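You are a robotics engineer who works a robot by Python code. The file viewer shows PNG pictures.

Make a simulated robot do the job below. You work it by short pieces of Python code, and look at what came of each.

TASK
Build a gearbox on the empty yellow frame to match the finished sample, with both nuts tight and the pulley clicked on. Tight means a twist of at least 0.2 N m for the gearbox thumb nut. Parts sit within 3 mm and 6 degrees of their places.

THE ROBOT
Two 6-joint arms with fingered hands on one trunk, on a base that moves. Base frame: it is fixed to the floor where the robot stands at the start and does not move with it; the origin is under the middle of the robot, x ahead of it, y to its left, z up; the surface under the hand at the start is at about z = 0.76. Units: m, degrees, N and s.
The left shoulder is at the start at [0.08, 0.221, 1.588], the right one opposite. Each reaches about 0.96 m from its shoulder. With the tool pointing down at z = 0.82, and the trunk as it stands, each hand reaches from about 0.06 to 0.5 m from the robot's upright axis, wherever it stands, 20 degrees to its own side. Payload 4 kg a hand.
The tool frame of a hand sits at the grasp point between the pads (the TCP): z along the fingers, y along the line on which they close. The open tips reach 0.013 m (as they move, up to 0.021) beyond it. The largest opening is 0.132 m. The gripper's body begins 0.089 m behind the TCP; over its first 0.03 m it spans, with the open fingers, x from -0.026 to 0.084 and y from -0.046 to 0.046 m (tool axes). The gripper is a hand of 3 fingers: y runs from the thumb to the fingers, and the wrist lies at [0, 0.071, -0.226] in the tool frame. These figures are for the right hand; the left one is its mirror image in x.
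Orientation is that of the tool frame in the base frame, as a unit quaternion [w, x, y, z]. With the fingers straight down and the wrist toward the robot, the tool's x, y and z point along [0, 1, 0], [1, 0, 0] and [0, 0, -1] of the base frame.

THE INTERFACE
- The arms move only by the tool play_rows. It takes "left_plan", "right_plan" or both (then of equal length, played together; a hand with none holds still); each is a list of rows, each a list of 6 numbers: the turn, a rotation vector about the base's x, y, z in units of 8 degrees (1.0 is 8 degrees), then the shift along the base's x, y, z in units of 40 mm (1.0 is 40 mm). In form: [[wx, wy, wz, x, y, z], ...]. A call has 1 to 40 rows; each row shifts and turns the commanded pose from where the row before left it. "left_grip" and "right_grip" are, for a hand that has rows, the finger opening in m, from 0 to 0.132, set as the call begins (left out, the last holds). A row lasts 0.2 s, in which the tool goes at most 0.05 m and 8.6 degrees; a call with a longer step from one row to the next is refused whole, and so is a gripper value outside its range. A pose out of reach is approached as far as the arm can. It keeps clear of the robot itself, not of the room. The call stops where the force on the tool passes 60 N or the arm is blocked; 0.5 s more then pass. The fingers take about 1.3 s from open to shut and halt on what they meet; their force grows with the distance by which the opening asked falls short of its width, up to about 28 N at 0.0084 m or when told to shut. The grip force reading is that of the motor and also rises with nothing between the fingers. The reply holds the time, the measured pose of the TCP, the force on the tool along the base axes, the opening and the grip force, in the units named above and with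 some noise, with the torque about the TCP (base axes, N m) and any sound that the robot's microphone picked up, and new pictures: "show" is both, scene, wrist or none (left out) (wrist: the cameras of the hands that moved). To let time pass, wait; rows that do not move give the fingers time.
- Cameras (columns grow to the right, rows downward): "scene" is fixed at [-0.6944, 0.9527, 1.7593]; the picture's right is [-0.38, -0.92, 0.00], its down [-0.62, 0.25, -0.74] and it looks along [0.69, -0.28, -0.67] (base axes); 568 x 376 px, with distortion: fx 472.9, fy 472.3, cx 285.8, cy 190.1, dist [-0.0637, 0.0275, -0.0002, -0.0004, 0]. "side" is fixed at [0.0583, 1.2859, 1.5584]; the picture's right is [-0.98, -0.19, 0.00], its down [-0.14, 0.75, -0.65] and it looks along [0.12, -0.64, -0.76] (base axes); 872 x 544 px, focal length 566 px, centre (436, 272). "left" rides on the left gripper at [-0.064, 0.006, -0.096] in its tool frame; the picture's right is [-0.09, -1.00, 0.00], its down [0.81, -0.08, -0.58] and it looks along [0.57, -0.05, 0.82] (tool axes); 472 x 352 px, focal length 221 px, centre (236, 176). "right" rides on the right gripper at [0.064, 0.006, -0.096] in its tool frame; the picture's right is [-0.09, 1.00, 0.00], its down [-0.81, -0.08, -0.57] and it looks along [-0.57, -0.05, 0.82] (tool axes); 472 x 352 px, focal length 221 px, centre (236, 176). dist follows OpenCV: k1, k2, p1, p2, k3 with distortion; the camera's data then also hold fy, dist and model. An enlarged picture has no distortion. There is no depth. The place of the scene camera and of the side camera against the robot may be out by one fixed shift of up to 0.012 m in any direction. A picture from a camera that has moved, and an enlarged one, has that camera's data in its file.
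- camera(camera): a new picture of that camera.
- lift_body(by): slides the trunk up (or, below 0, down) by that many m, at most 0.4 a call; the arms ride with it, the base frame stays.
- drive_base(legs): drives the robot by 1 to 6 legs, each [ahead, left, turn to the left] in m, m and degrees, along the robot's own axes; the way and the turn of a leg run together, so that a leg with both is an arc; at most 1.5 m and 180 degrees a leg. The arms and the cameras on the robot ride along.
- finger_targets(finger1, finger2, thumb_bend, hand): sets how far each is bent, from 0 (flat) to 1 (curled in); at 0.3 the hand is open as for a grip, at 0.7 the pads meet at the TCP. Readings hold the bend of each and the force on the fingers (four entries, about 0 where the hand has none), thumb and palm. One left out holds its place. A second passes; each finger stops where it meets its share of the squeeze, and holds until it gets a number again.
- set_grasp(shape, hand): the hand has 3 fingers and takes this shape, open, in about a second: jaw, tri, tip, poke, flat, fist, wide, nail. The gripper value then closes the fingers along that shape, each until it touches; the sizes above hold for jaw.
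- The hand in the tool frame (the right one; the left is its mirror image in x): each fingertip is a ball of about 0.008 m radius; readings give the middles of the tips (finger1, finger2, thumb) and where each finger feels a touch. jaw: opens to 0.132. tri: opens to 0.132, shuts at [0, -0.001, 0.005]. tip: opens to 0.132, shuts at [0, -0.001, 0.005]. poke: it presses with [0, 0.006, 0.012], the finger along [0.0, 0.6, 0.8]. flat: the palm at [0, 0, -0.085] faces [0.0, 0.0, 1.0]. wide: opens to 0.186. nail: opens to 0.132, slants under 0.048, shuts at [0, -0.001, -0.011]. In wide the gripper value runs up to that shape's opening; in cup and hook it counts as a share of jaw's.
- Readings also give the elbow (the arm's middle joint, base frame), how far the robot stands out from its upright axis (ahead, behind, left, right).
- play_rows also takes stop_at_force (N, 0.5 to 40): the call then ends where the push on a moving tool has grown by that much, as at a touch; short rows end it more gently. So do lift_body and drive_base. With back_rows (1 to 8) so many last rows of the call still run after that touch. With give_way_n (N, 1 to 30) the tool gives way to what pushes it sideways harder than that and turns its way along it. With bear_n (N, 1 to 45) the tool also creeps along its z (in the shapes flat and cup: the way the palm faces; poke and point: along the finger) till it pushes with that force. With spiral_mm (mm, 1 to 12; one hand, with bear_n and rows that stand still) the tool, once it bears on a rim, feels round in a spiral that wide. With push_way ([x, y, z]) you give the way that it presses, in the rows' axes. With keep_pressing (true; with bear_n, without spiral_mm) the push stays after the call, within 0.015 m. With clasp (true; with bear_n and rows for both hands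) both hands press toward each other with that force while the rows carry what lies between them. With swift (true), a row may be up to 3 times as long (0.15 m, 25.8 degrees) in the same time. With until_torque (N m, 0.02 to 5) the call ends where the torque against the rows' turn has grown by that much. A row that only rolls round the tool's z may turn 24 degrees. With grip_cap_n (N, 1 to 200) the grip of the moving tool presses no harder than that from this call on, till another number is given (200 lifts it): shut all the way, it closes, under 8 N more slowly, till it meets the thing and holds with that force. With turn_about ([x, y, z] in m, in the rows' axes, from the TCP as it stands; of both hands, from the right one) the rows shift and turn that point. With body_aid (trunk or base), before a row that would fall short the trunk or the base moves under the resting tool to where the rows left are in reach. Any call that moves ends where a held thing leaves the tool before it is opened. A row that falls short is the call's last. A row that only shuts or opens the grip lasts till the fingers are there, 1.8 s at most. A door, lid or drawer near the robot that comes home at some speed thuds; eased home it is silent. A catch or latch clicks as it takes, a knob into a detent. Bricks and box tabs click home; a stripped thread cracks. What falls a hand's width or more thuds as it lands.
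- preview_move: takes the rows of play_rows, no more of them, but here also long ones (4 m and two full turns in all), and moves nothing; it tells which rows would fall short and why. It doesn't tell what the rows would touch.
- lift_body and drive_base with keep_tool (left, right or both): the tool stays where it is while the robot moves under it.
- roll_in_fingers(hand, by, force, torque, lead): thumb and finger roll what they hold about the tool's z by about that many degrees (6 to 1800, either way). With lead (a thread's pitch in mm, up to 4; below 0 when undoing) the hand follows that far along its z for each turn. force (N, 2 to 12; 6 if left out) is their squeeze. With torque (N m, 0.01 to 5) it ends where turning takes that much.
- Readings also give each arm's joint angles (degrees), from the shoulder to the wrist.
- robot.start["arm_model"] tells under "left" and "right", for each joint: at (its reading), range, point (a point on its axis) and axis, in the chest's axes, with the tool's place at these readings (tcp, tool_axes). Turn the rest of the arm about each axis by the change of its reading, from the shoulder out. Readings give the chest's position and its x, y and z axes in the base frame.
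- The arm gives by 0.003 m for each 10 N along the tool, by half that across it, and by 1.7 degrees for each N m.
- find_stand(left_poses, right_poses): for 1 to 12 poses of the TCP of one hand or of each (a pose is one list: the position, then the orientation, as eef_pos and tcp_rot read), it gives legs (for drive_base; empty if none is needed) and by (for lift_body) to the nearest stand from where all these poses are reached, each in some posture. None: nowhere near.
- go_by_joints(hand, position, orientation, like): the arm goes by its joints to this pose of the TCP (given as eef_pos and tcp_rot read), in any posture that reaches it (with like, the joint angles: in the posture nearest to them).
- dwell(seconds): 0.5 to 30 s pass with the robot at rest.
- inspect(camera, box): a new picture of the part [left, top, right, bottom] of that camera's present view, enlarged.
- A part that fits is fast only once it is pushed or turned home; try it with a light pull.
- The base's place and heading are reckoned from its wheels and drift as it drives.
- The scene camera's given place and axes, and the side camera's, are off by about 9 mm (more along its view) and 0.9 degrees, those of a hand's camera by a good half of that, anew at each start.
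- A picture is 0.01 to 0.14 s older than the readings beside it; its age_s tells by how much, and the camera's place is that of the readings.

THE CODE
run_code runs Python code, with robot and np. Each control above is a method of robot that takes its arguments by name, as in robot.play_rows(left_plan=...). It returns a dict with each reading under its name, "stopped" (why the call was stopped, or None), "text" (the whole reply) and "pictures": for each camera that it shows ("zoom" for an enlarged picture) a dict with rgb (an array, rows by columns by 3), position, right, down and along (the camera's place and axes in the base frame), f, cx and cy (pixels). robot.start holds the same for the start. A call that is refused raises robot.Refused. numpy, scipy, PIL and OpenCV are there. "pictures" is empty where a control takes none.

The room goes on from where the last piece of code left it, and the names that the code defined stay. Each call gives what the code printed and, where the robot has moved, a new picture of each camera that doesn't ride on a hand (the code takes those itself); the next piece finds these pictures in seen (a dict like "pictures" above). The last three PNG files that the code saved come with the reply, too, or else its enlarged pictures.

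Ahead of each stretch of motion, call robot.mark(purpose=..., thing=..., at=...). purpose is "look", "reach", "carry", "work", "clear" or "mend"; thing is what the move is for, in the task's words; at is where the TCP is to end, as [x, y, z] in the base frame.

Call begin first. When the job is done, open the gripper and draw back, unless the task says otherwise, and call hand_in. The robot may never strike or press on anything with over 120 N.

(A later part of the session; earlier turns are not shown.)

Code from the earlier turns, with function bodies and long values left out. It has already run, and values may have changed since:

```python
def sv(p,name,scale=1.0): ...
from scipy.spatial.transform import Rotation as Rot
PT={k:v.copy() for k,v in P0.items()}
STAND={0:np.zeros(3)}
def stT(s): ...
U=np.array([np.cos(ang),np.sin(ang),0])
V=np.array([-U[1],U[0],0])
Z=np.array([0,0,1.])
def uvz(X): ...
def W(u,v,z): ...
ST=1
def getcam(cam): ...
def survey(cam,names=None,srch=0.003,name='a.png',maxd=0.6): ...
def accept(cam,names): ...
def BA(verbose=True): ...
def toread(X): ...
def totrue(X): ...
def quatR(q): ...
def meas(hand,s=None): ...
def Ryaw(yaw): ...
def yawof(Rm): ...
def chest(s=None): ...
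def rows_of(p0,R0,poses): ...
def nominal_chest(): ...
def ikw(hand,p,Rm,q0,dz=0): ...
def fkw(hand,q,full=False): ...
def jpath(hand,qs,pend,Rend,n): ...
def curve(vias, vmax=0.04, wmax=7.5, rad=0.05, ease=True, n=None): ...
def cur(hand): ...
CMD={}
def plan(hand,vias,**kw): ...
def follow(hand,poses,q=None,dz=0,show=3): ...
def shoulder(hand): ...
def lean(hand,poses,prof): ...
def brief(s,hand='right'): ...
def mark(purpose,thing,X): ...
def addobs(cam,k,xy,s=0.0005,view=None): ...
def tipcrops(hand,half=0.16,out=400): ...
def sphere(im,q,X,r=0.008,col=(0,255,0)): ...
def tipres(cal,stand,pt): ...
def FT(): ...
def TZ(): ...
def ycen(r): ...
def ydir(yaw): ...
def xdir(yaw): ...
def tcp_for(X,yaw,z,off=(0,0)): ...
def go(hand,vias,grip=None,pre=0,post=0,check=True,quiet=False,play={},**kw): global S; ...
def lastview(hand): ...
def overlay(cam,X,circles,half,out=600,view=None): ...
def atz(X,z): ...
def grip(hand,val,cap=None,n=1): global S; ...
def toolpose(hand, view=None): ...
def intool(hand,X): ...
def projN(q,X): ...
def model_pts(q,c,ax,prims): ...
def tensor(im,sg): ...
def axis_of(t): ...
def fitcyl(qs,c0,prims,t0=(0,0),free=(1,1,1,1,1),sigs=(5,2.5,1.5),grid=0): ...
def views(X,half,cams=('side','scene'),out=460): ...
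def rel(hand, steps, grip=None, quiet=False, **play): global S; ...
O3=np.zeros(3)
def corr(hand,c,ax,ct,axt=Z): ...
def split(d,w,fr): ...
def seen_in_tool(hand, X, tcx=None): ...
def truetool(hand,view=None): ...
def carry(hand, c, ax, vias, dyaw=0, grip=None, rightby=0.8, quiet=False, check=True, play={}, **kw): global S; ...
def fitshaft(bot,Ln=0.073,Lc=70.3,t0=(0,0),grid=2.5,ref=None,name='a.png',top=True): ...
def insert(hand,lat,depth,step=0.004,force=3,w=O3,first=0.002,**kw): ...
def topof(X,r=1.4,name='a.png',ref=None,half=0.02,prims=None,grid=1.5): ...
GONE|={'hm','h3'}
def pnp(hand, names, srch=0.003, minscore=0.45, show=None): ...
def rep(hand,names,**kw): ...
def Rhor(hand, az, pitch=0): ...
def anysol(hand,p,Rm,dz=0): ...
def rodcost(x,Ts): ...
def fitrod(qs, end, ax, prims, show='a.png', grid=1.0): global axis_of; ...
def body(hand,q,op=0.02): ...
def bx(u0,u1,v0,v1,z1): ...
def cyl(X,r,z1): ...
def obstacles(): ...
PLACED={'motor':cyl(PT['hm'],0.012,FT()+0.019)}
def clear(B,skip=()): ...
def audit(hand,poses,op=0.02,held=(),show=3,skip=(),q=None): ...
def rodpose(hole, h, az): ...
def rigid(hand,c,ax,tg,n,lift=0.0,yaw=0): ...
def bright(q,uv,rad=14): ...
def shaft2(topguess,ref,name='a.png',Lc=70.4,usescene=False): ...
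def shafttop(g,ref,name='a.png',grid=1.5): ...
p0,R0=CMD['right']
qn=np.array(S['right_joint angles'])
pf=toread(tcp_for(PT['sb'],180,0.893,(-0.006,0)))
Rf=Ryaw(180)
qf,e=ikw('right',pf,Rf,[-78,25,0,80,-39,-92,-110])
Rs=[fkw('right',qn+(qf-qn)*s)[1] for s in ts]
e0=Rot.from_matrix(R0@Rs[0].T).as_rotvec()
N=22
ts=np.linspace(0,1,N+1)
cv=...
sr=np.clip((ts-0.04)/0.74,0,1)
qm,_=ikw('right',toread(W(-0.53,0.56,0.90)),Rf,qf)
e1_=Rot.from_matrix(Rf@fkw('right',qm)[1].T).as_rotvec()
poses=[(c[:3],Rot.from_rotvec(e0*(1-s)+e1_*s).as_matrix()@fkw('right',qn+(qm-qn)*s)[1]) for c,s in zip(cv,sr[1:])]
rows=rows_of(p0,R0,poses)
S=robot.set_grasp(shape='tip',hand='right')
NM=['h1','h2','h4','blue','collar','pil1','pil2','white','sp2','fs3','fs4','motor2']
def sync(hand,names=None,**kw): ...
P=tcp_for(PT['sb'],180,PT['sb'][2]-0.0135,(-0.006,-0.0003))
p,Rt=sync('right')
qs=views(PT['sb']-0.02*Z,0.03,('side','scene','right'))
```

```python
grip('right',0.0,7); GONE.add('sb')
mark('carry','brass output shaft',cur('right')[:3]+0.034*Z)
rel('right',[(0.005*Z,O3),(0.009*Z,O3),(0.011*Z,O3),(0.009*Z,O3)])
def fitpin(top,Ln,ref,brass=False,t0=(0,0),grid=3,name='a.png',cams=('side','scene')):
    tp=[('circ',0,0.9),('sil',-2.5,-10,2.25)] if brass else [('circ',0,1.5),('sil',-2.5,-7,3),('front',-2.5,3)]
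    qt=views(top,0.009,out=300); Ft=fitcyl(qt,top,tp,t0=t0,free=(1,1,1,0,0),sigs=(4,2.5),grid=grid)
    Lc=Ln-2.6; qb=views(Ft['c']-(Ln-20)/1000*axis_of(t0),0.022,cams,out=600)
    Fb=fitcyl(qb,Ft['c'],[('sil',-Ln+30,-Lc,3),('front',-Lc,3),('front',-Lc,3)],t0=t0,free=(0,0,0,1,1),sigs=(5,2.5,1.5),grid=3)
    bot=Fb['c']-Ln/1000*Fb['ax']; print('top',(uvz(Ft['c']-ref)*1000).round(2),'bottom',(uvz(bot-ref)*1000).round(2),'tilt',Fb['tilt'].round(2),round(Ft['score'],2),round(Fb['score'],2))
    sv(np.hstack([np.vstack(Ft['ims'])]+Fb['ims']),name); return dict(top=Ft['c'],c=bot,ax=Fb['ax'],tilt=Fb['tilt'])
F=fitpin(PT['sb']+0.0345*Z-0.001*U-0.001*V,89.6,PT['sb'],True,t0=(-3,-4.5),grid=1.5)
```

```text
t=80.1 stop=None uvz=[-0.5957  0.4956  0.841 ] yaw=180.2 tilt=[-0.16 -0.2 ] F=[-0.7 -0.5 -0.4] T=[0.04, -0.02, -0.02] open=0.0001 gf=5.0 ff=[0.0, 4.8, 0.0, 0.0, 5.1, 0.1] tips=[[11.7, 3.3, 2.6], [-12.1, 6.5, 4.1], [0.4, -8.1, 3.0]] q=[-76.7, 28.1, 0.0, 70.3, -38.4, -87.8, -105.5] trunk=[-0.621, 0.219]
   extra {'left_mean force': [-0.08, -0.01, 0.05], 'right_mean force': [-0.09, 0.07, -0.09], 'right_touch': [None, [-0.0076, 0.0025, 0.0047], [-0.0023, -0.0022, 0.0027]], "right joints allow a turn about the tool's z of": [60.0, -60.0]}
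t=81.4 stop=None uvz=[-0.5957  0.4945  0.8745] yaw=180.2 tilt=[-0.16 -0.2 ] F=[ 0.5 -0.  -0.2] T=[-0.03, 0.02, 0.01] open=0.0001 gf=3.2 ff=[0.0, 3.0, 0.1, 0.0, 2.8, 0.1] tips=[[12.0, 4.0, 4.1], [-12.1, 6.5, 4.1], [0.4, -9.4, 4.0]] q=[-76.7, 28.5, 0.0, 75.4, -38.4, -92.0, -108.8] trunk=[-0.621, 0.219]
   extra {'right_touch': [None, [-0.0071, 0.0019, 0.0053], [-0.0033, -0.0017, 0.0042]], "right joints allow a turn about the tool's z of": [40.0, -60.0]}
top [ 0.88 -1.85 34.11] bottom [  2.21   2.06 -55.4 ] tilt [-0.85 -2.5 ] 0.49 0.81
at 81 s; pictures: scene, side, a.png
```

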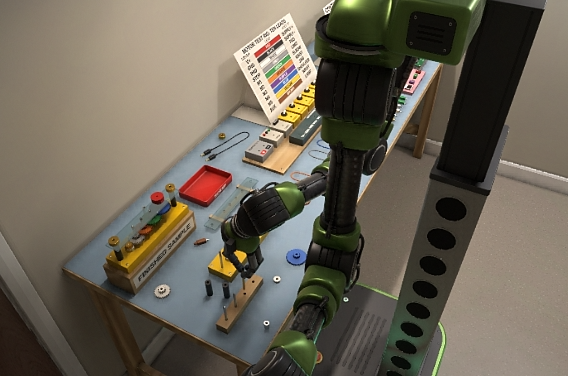

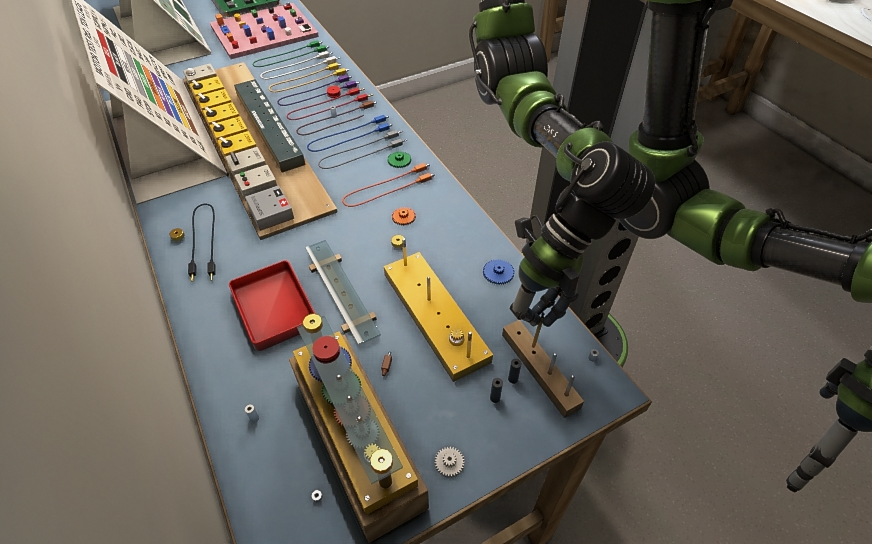

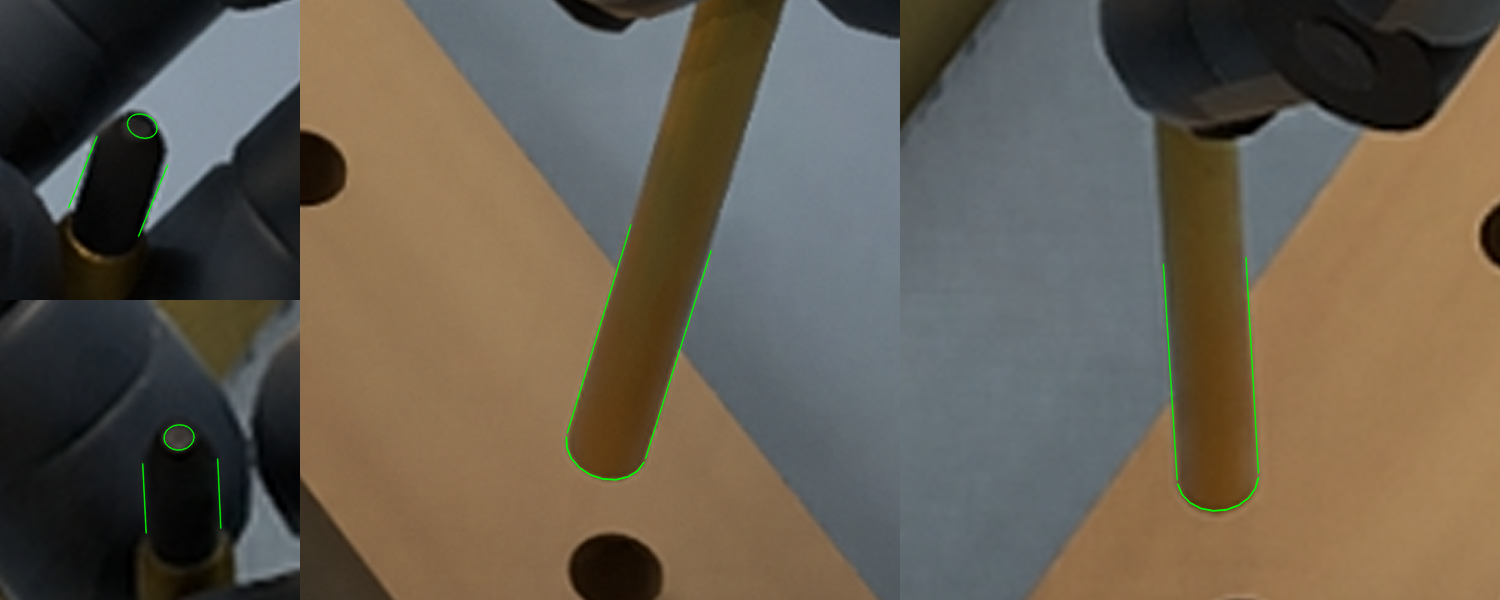

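```python
tg=PT['h4']+0.003*Z
mark('carry','brass output shaft',cur('right')[:3]+tg-F['c'])
carry('right',F['c'],F['ax'],[(tg+0.016*Z-0.03*V-0.012*U,0),(tg+0.010*Z,0),(tg,0)],rad=[0.03,0.006],vmax=0.024)
rel('right',[(O3,O3)]*2,quiet=True); brief(S)
F=fitpin(tg+0.0896*Z,89.6,PT['h4'],True)
```

```text
12 rows; off target mm [1.4 0.6 2. ]
t=84.1 stop=None uvz=[-0.3866  0.5929  0.8679] yaw=180.3 tilt=[-0.84 -3.06] F=[ 0.3 -0.1 -0.5] T=[0.0, -0.01, 0.0] open=0.0001 gf=3.1 ff=[0.0, 2.8, 0.2, 0.0, 2.9, 0.0] tips=[[12.0, 4.0, 4.1], [-12.1, 6.5, 4.1], [0.4, -9.4, 4.0]] q=[-54.3, 5.5, 0.0, 107.2, -28.7, -88.4, -130.9] trunk=[-0.621, 0.219]
   extra {'right_touch': [None, [-0.0072, 0.0014, 0.0047], [-0.0027, -0.0015, 0.0044]], "right joints allow a turn about the tool's z of": [40.0, -40.0]}
t=84.6 stop=None uvz=[-0.3867  0.5928  0.8677] yaw=180.3 tilt=[-0.88 -2.95] F=[-0.6 -0.1 -0.1] T=[0.0, 0.0, -0.03] open=0.0001 gf=3.4 ff=[0.0, 2.9, 0.0, 0.0, 2.9, 0.1] tips=[[12.0, 4.0, 4.1], [-12.1, 6.5, 4.1], [0.4, -9.4, 4.0]] q=[-54.4, 5.5, 0.0, 107.2, -28.8, -88.3, -130.9] trunk=[-0.621, 0.219]
   extra {'left_mean force': [-0.38, 0.29, 0.27], 'right_mean force': [-0.07, -0.05, -0.32], 'right_touch': [None, [-0.0073, 0.0028, 0.0052], [-0.0028, -0.0022, 0.0031]], "right joints allow a turn about the tool's z of": [40.0, -40.0]}
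top [ 0.54  1.22 93.46] bottom [0.45 1.17 3.86] tilt [0.06 0.03] 0.4 0.75
at 85 s; pictures: scene, side, a.png
```

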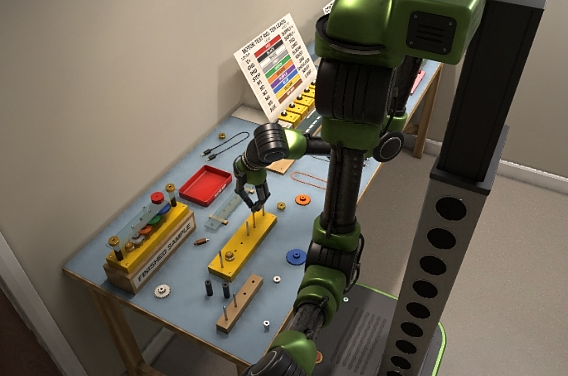

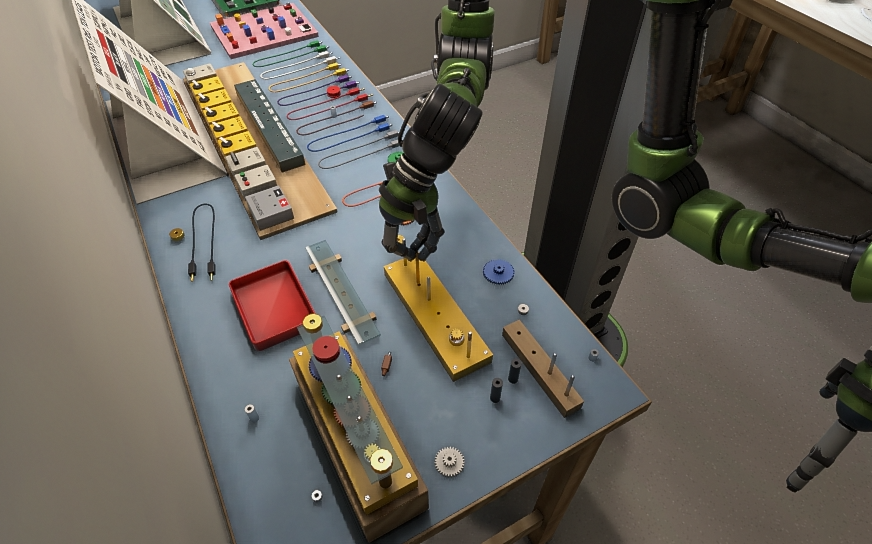

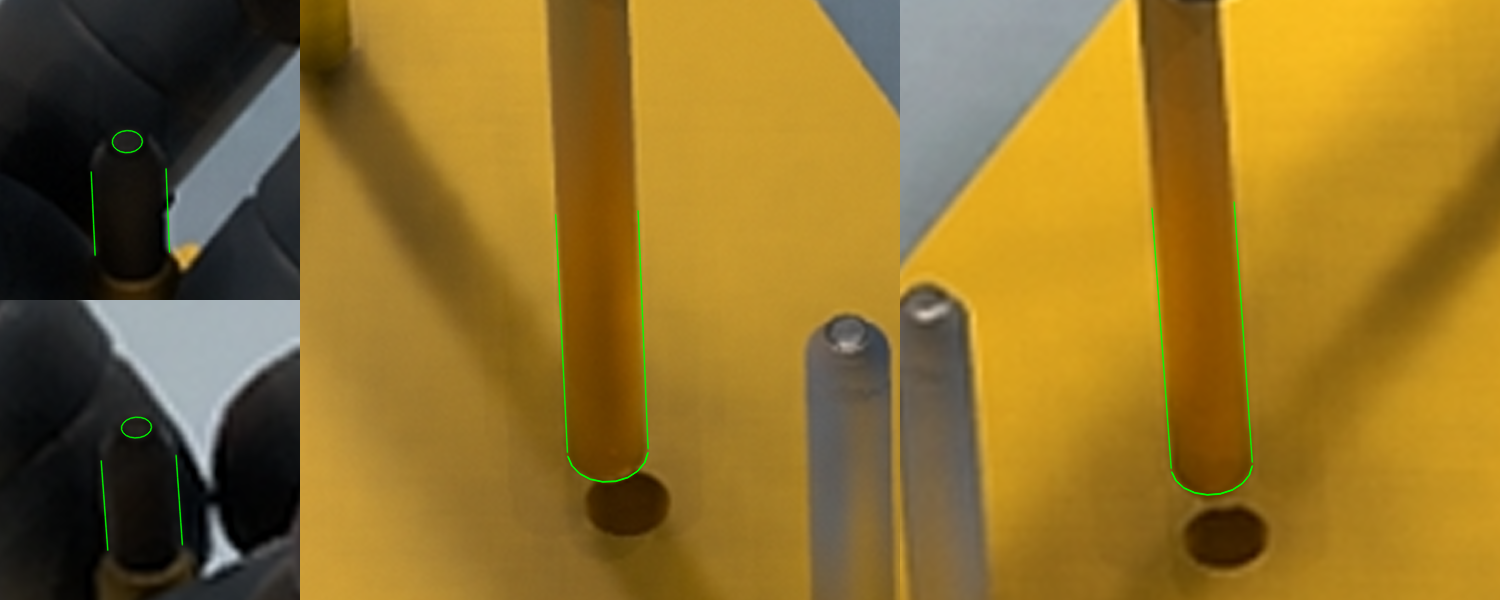

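```python
LOG=[]
def step(hand,F,hole,dz,gain,fit,n=3):
    lat=(hole-F['c'])*[1,1,0]*gain; q0=np.array(S[hand+'_joint angles'])
    rel(hand,[(lat*(i==0)-dz/n*Z,O3) for i in range(n)]+[(O3,O3)],quiet=True)
    F2=fit(F,lat-dz*Z); e=uvz(F2['top']-F['top']-lat+dz*Z)*1000
    print('   commanded',(uvz(lat-dz*Z)*1000).round(2),'error',e.round(2),'F',S[hand+'_force'],'ff',S[hand+'_finger forces'],S['stopped']); LOG.append((uvz(lat-dz*Z)*1000,e)); return F2
fitb=lambda F,d: fitpin(F['top']+d,89.6,PT['h4'],True,t0=F['tilt'],grid=1.5)
F=step('right',F,PT['h4'],0.003,0.5,fitb)
```

```text
top [-0.23 -0.08 89.38] bottom [ 0.16 -0.09 -0.22] tilt [-0.25  0.01] 0.43 0.67
   commanded [-0.23 -0.58 -3.  ] error [-0.54 -0.71 -1.08] F [-0.1, 0.3, 0.1] ff [0.0, 3.0, 0.1, 0.0, 2.8, 0.0] None
at 86 s; pictures: scene, side, a.png
```

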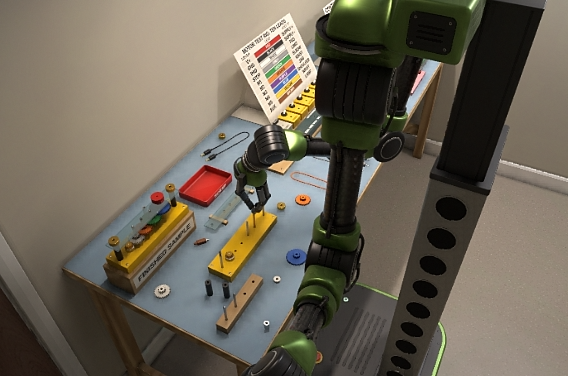

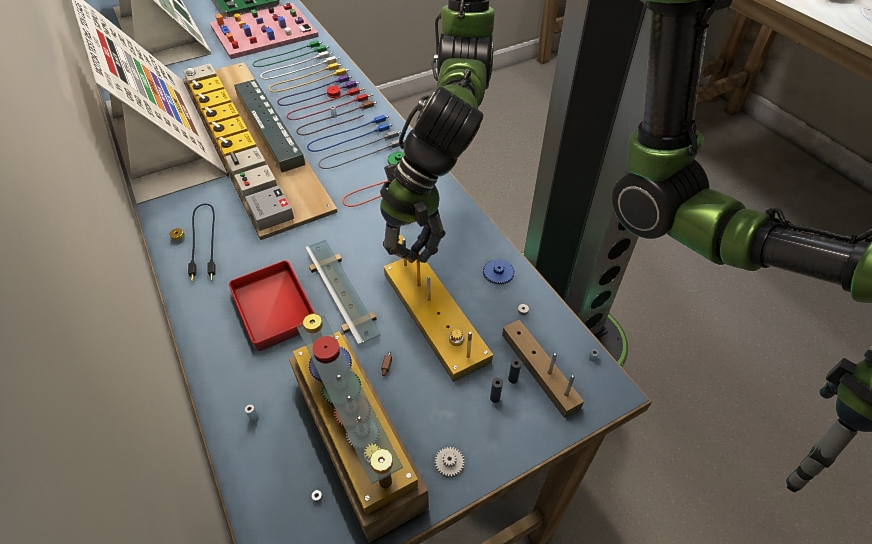

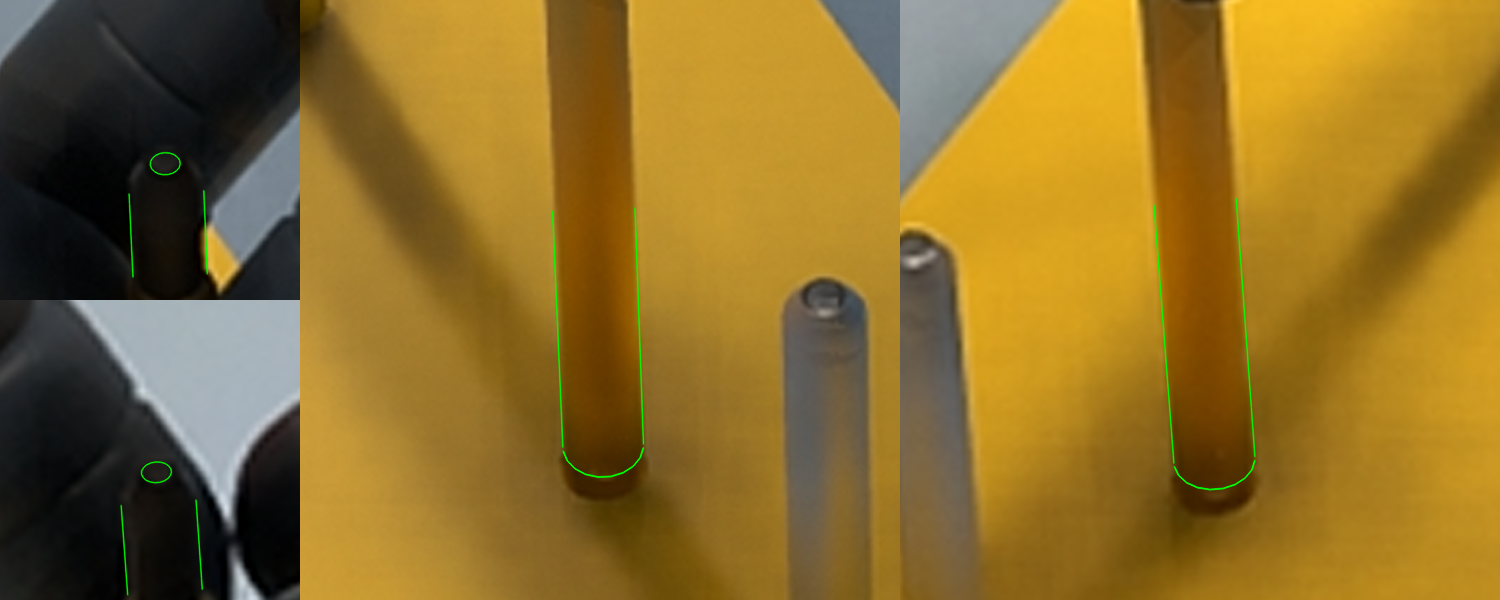

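```python
F=step('right',F,PT['h4'],0.004,0.0,fitb,n=3)
if (F['c']-PT['h4'])[2]<-0.003 and np.abs(F['tilt']).max()<2:
    rel('right',[(-0.003*Z,O3)]*3)
    F=fitb(F,-0.009*Z)
```

```text
top [-0.1  -0.96 86.62] bottom [-0.1  -0.06 -2.97] tilt [ 0.   -0.58] 0.4 0.75
   commanded [ 0.  0. -4.] error [ 0.13 -0.89  1.24] F [0.6, -0.3, -0.2] ff [0.0, 2.9, 0.1, 0.1, 2.9, 0.0] None
at 87 s; pictures: scene, side, a.png
```

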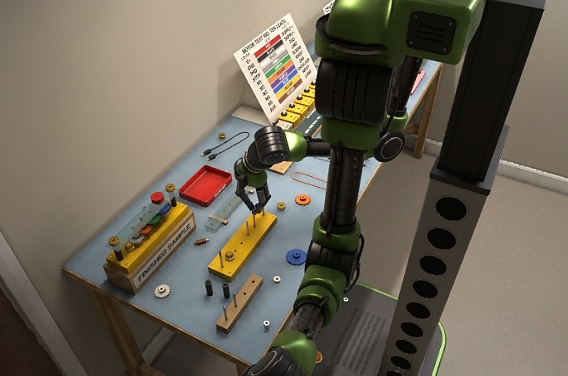

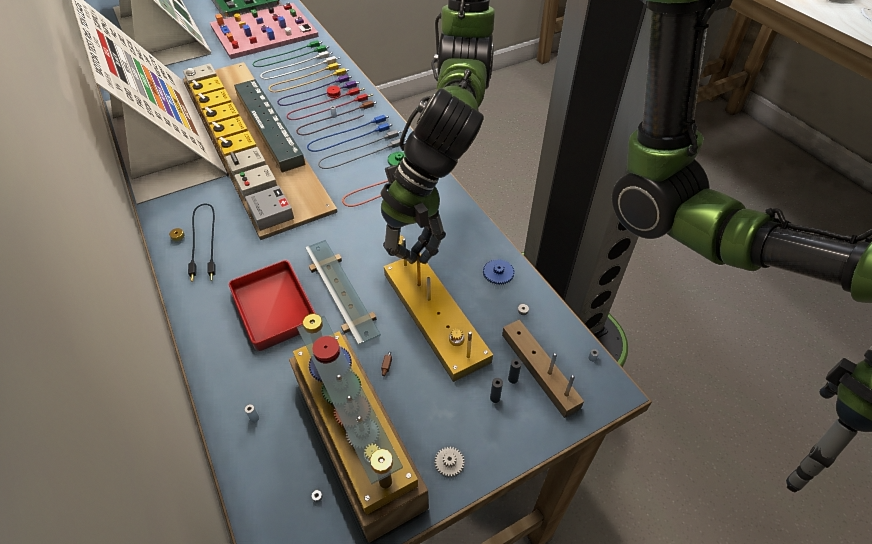

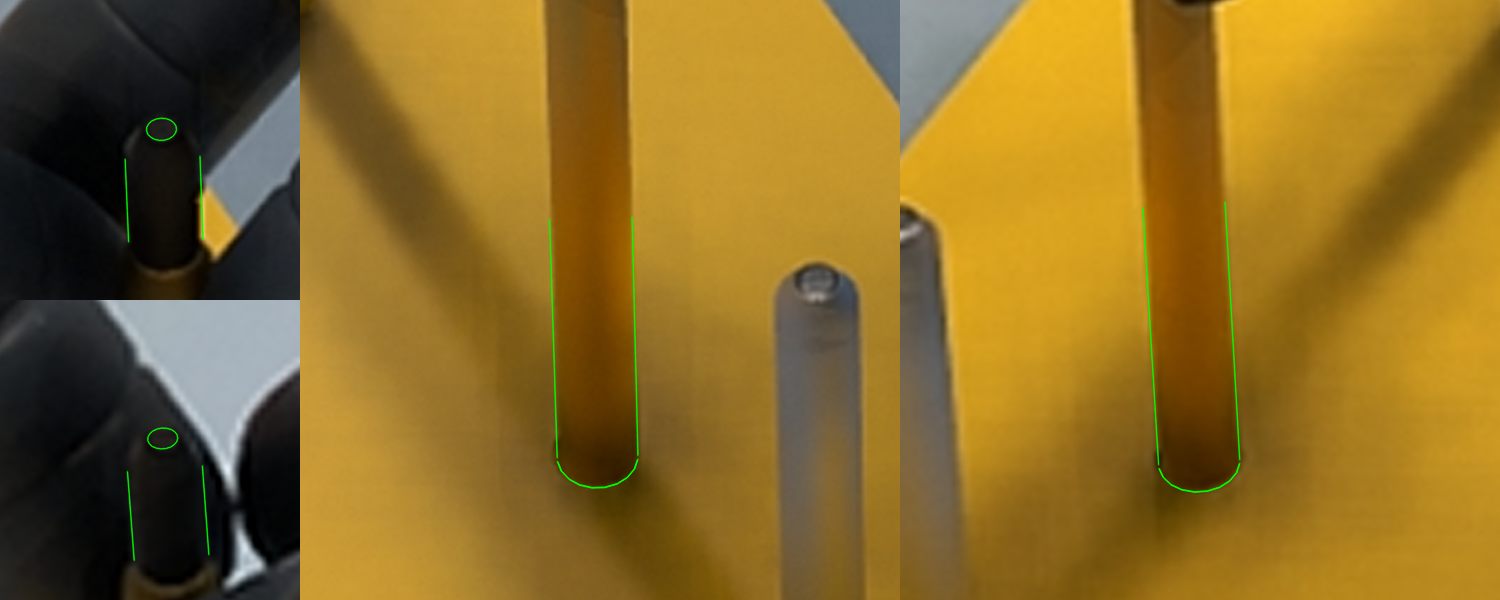

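```python
rel('right',[(-0.003*Z,O3)]*3)
def pintop(g,ref,brass=False,name='a.png',grid=1.5):
    tp=[('circ',0,0.9),('sil',-2.5,-10,2.25),('front',-10.6,3)] if brass else [('circ',0,1.5),('sil',-2.5,-7,3),('front',-2.5,3)]
    qt=views(g-0.004*Z,0.012,out=400); Ft=fitcyl(qt,g,tp,free=(1,1,1,0,0),sigs=(4,2.5),grid=grid)
    print('top',(uvz(Ft['c']-ref)*1000).round(2),round(Ft['score'],2)); sv(np.hstack(Ft['ims']),name); return Ft['c']
t=pintop(F['top']-0.009*Z,PT['h4'],True,'b.png')
if (t-PT['h4'])[2]<0.081:
    mark('clear','brass output shaft',totrue(CMD['right'][0]))
    grip('right',0.02)
    t=pintop(PT['h4']+0.0745*Z,PT['h4'],True)
```

```text
t=87.8 stop=None uvz=[-0.3867  0.591   0.8487] yaw=180.3 tilt=[-0.88 -2.95] F=[ 0.6 -0.5  0.1] T=[-0.01, -0.02, -0.01] open=0.0001 gf=3.3 ff=[0.0, 2.9, 0.1, 0.0, 2.9, 0.0] tips=[[12.0, 4.0, 4.1], [-12.1, 6.5, 4.1], [0.4, -9.4, 4.0]] q=[-54.6, 4.7, 0.0, 105.3, -29.0, -86.1, -129.4] trunk=[-0.621, 0.219]
   extra {'right_touch': [None, [-0.0071, 0.0016, 0.0039], [-0.0029, -0.002, 0.0042]], "right joints allow a turn about the tool's z of": [50.0, -40.0]}
top [ 1.63 -1.05 76.39] 0.4
t=89.1 stop=None uvz=[-0.387   0.591   0.8489] yaw=180.3 tilt=[-0.88 -2.95] F=[ 0.2  0.9 -0.1] T=[0.04, -0.01, -0.01] open=0.0191 gf=0.0 ff=[0.0, 0.0, 0.0, 0.0, 0.1, 0.1] tips=[[12.6, 17.4, 4.9], [-12.6, 17.8, 5.8], [-0.2, -18.8, 3.3]] q=[-54.6, 4.7, 0.0, 105.3, -29.0, -86.1, -129.4] trunk=[-0.621, 0.219]
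   extra {'left_mean force': [-0.11, 0.0, 0.1], 'right_mean force': [-0.27, 0.01, -0.07], "right joints allow a turn about the tool's z of": [50.0, -40.0]}
top [-0.2   0.23 74.06] 0.54
at 89 s; pictures: scene, side, b.png, a.png
```

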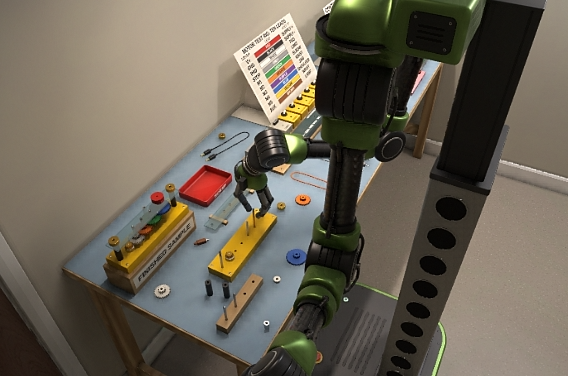

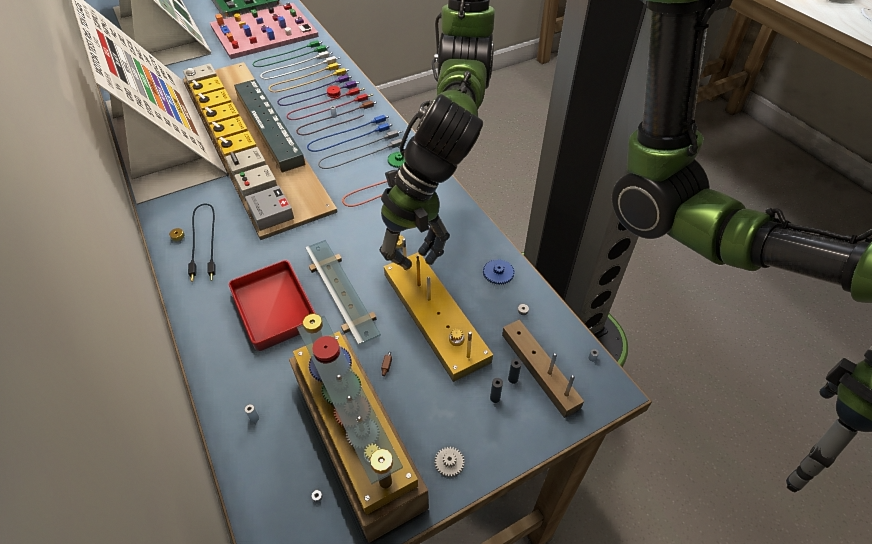

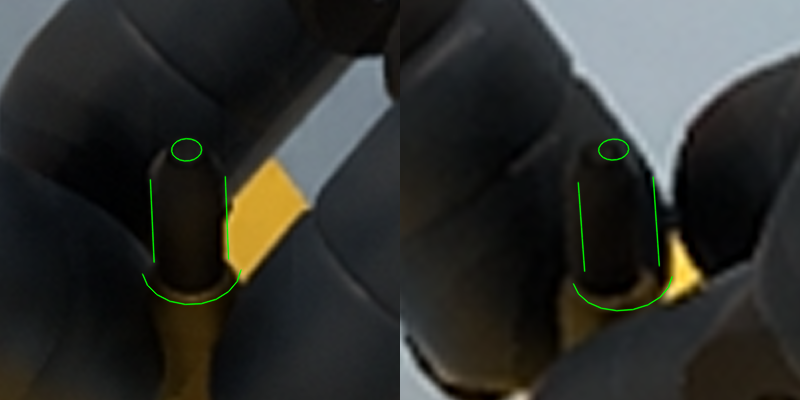

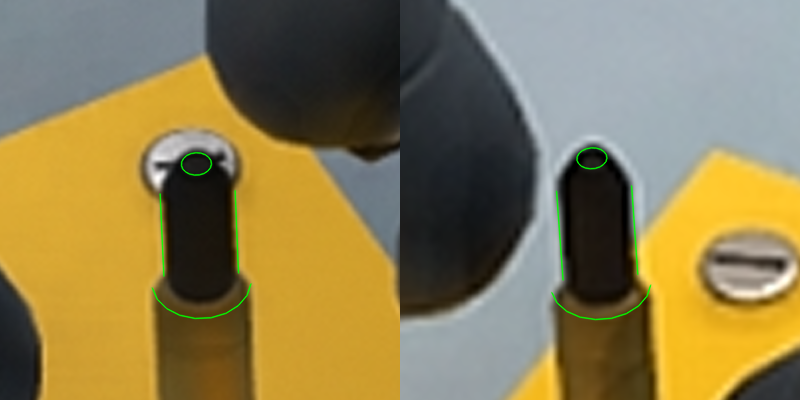

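```python
PLACED['sh4']=cyl(PT['h4'],0.003,FT()+0.0745); GONE.add('h4')
for k in('s2','s3'):
  for yaw in(180,195,210):
    P=tcp_for(PT[k],yaw,PT[k][2]-0.004,(-0.0058,-0.0003))
    print(k,yaw,end=' '); audit('right',[(toread(P+0.035*Z),Ryaw(yaw))],0.02,q=[-77,30,0,75,-39,-90,-110],skip=(k,))
```

```text
s2 180 0 [-0.637  0.496  0.87 ] [ -77   37    0   60  -39  -87 -104] dq 15 0.0 (37, 's3', 1)  other arm 15
s2 195 0 [-0.637  0.497  0.87 ] [ -77   34    0   66  -35  -80 -118] dq 10 0.0 (41, 's3', 1)  other arm 21
s2 210 0 [-0.638  0.499  0.87 ] [ -75   31    0   70  -29  -73 -133] dq 23 0.0 (39, 's3', 2)  other arm 31
s3 180 0 [-0.679  0.496  0.87 ] [-78  47   0  42 -39 -82 -98] dq 33 0.0 (30, 's2', 0)  other arm 10
s3 195 0 [-0.679  0.497  0.87 ] [ -78   42    0   50  -36  -75 -113] dq 25 0.0 (25, 's2', 0)  other arm 15
s3 210 0 [-0.68   0.498  0.87 ] [ -76   39    0   56  -30  -68 -129] dq 22 0.0 (23, 's2', 0)  other arm 25
at 89 s; pictures: none, as the robot has not moved
```

```python
def reach_shaft(k,yaw):
    P0_=cur('right'); P=tcp_for(PT[k],yaw,PT[k][2]-0.004,(-0.0058,-0.0003))
    mark('reach','steel shaft',P)
    go('right',[(atz(P0_[:3],0.890),P0_[3]),(atz(P,0.880),yaw),(P+0.006*Z,yaw),(P,yaw)],rad=[0.022,0.022,0.002],vmax=0.035,post=1)
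    p,Rt=sync('right'); e=Rt.T@(atz(PT[k],p[2]-0.004)-p)*1000; print('shaft in tool',e)
    qs=views(PT[k]-0.01*Z,0.03,('side','scene','right')); sv(np.hstack([q['rgb'] for q in qs]),'b.png'); return e
e=reach_shaft('s2',205)
```

```text
13 rows; off target mm [ 1.3 -0.3 -1.1]
t=92.0 stop=None uvz=[-0.6361  0.4979  0.8336] yaw=204.9 tilt=[0.25 0.05] F=[0.6 0.1 1.1] T=[0.03, 0.05, 0.01] open=0.0189 gf=0.0 ff=[0.0, 0.0, 0.0, 0.0, 0.0, 0.0] tips=[[11.9, 17.5, 4.9], [-12.6, 17.8, 5.8], [-0.2, -18.8, 3.3]] q=[-76.2, 30.9, 0.0, 64.5, -32.2, -70.9, -124.6] trunk=[-0.621, 0.219]
   extra {"right joints allow a turn about the tool's z of": [70.0, -40.0]}
true [-636.93  498.19  834.22] tilt [0.15 0.2 ] yaw 205.0 | read [-636.1  497.9  833.6] | cmd [-637.3  498.2  834.7] ['pil1', 'pil2'] 0.2
shaft in tool [-6.2037 -0.441   3.9776]
at 92 s; pictures: scene, side, b.png
```

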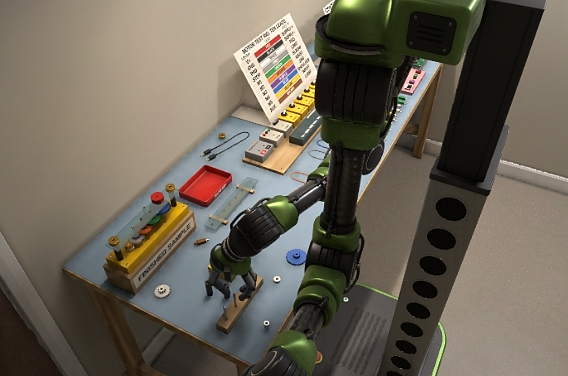

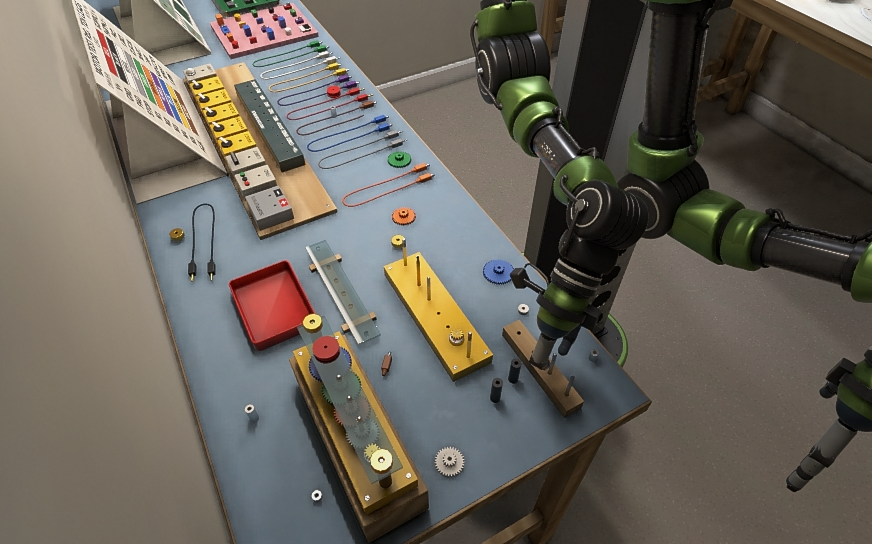

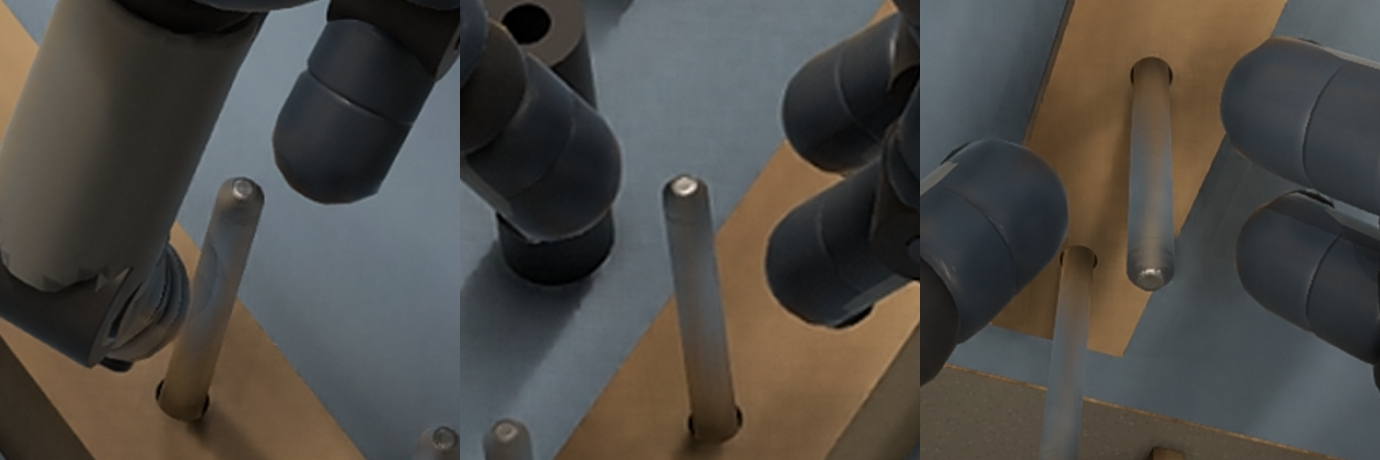

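```python
def bring_shaft(k,yaw,hole):
    grip('right',0.0,7); GONE.add(k)
    mark('carry','steel shaft',tcp_for(PT[hole],180,FT()+0.075,(-0.006,0)))
    top=PT[k]; ax=Z-0.025*xdir(yaw)+0.05*ydir(yaw); ax/=np.linalg.norm(ax); foot=top-0.008*Z-0.065*ax; tg=PT[hole]+0.006*Z
    p0,R0=CMD['right']; rel('right',[(0.005*Z,O3),(0.009*Z,O3),(0.011*Z,O3)],quiet=True)
    if S['right_finger forces'][1]<1: brief(S); raise Exception('lost')
    foot=foot+0.025*Z
    carry('right',foot,ax,[(atz(foot,FT()+0.03),0),(tg+0.024*Z,180-yaw),(tg,180-yaw)],rad=[0.012,0.018],vmax=0.024)
    return fitpin(tg+0.073*Z,73,PT[hole],grid=2.5)
F=bring_shaft('s2',205,'h1')
```

```text
t=93.5 stop=None uvz=[-0.636   0.498   0.8336] yaw=204.9 tilt=[ 0.16 -0.02] F=[-1.1 -0.  -0.6] T=[0.03, 0.03, 0.02] open=0.0001 gf=3.7 ff=[0.0, 5.1, 0.1, 0.0, 5.1, 0.1] tips=[[12.7, 3.2, 4.2], [-12.3, 7.9, 4.9], [-0.3, -7.8, 2.6]] q=[-76.2, 30.8, 0.0, 64.6, -32.2, -70.8, -124.6] trunk=[-0.621, 0.219]
   extra {'left_mean force': [-0.07, -0.1, -0.07], 'right_mean force': [0.04, -0.08, -0.16], 'right_touch': [None, [-0.0088, 0.0023, 0.0053], [-0.0042, -0.0019, 0.0024]], "right joints allow a turn about the tool's z of": [70.0, -40.0]}
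11 rows; off target mm [ 0.1 -0.5 -0.2]
t=97.2 stop=None uvz=[-0.4869  0.5906  0.8611] yaw=179.8 tilt=[-1.46 -2.83] F=[ 0.4 -0.2  0.1] T=[0.0, 0.01, 0.0] open=0.0001 gf=3.1 ff=[0.0, 2.7, 0.0, 0.0, 2.7, 0.1] tips=[[12.4, 6.6, 4.2], [-12.2, 8.0, 6.1], [0.1, -8.5, 4.4]] q=[-61.4, 17.4, 0.0, 90.3, -31.5, -87.2, -122.0] trunk=[-0.621, 0.219]
   extra {'right_touch': [None, [-0.009, 0.0019, 0.005], [-0.0057, -0.0032, 0.0058]], "right joints allow a turn about the tool's z of": [50.0, -50.0]}
top [-0.56 -0.2  78.62] bottom [ 0.22 -0.51  5.62] tilt [-0.61  0.24] 0.41 0.75
at 97 s; pictures: scene, side, a.png
```

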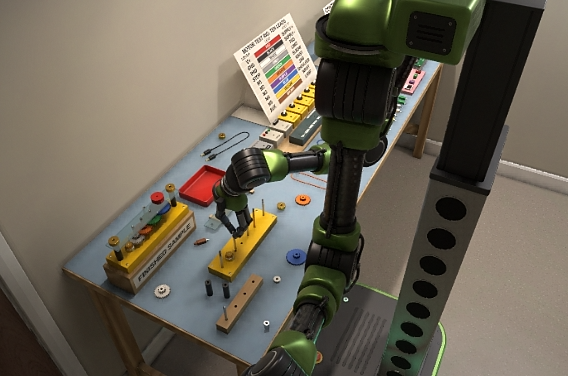

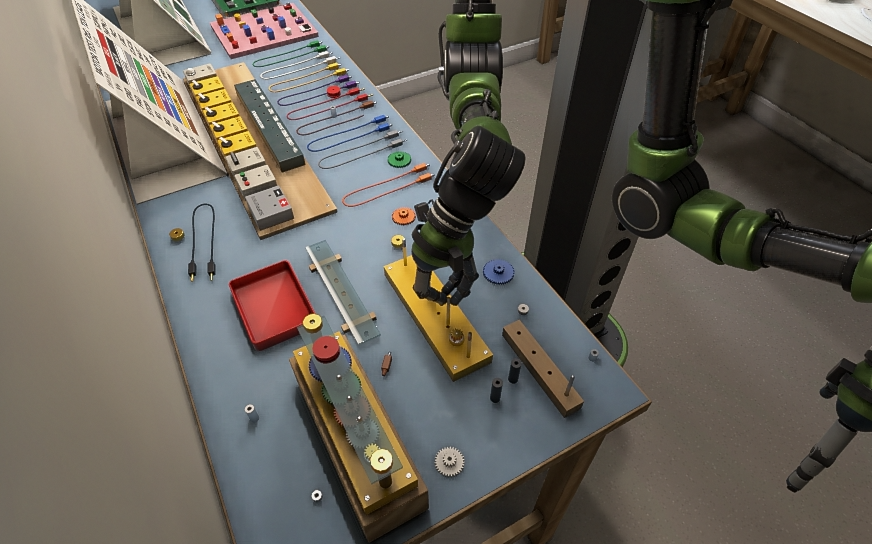

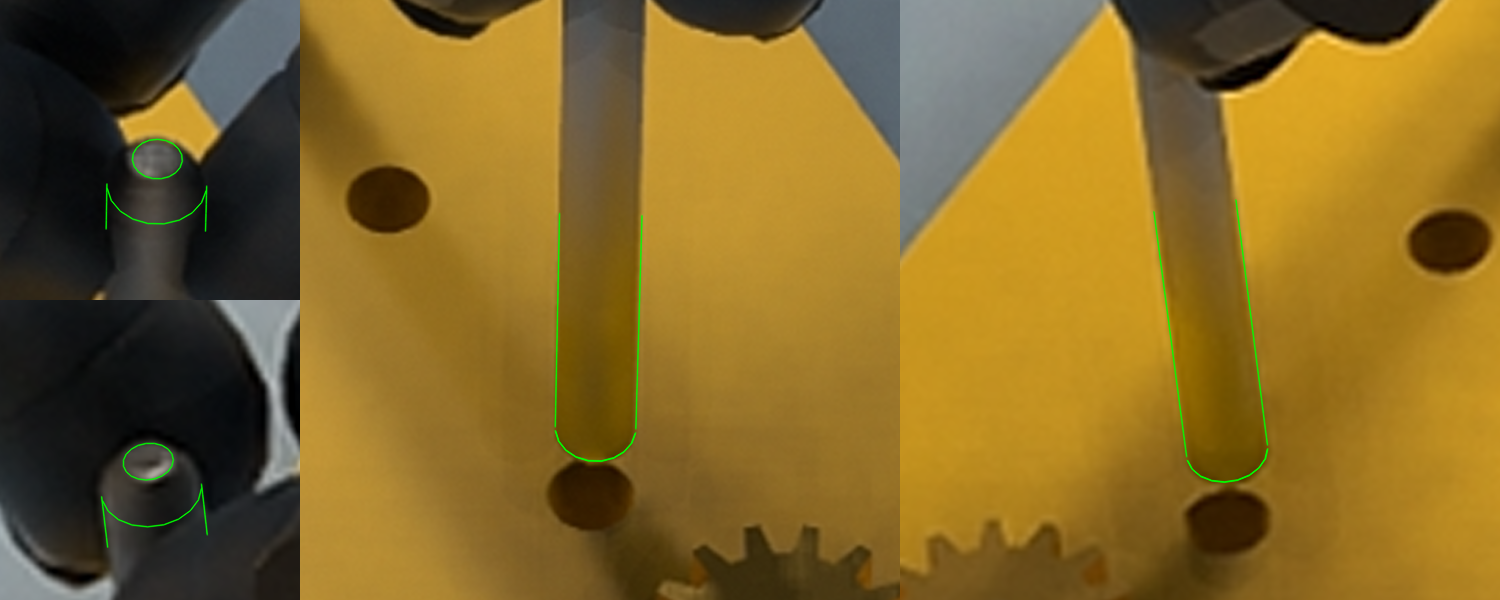

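```python
def seat_shaft(F,hole):
    H=PT[hole]; fit=lambda F,d: fitpin(F['top']+d,73,H,t0=F['tilt'],grid=1.5)
    for it in range(7):
        h=(F['c']-H)[2]; off=np.linalg.norm((F['c']-H)[:2])
        if S['right_finger forces'][1]<1 or np.abs(F['tilt']).max()>3: print('check the grip'); return F,False
        if h<-0.0028: break
        if h>0.002: F=step('right',F,H,h-0.0006,0.65,fit)
        elif off>0.0013 and h>-0.0005: F=step('right',F,H,0.0004,0.65,fit,n=1)
        elif h>-0.0005: F=step('right',F,H,h+0.002,0.6,fit,n=2)
        else: F=step('right',F,H,0.0035,0.4 if h>-0.002 else 0,fit,n=2)
    else: return F,False
    dz=0.0115+h; rel('right',[(-dz/3*Z,O3)]*3,quiet=True)
    t=pintop(F['top']-dz*Z,H,name='b.png')
    if (t-H)[2]>0.066: return F,False
    mark('clear','steel shaft',totrue(CMD['right'][0])); grip('right',0.02)
    t=pintop(H+0.0575*Z,H,name='c.png'); PLACED['sh'+hole[1]]=cyl(H,0.003,FT()+0.058); GONE.add(hole); return F,True
F,ok=seat_shaft(F,'h1'); print(ok)
```

```text
top [-0.77  0.93 74.84] bottom [0.08 0.74 1.84] tilt [-0.66  0.15] 0.41 0.7
   commanded [-0.14  0.33 -5.02] error [-0.06  0.8   1.24] F [-0.1, -0.3, 0.1] ff [0.0, 2.7, 0.1, 0.1, 2.7, 0.1] None
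top [-0.47 -0.08 71.07] bottom [ 0.07 -0.07 -1.93] tilt [-0.42 -0.  ] 0.42 0.65
   commanded [-0.05 -0.45 -3.84] error [ 0.34 -0.57  0.07] F [0.1, 0.5, -0.5] ff [0.1, 2.7, 0.1, 0.0, 2.7, 0.0] None
top [-1.09  0.92 67.72] bottom [ 0.15  0.16 -5.27] tilt [-0.97  0.6 ] 0.4 0.55
   commanded [-0.03  0.03 -3.5 ] error [-0.6   0.97  0.15] F [-0.3, 0.1, -0.4] ff [0.1, 2.7, 0.0, 0.0, 2.6, 0.0] None
top [-1.16  1.18 61.36] 0.41
t=101.8 stop=None uvz=[-0.488   0.5925  0.8434] yaw=180.0 tilt=[-1.35 -2.78] F=[-0.4 -0.2 -0.4] T=[0.04, 0.0, 0.02] open=0.0189 gf=0.0 ff=[0.0, 0.1, 0.1, 0.1, 0.1, 0.0] tips=[[12.1, 17.9, 5.4], [-12.0, 17.5, 5.8], [-0.2, -18.6, 4.0]] q=[-61.3, 17.1, 0.0, 87.8, -31.6, -84.7, -120.6] trunk=[-0.621, 0.219]
   extra {'left_mean force': [0.1, 0.1, -0.03], 'right_mean force': [-0.11, 0.13, 0.12], "right joints allow a turn about the tool's z of": [50.0, -50.0]}
top [ 0.15 -0.19 57.93] 0.57
True
at 102 s; pictures: scene, side, a.png, b.png, c.png
```

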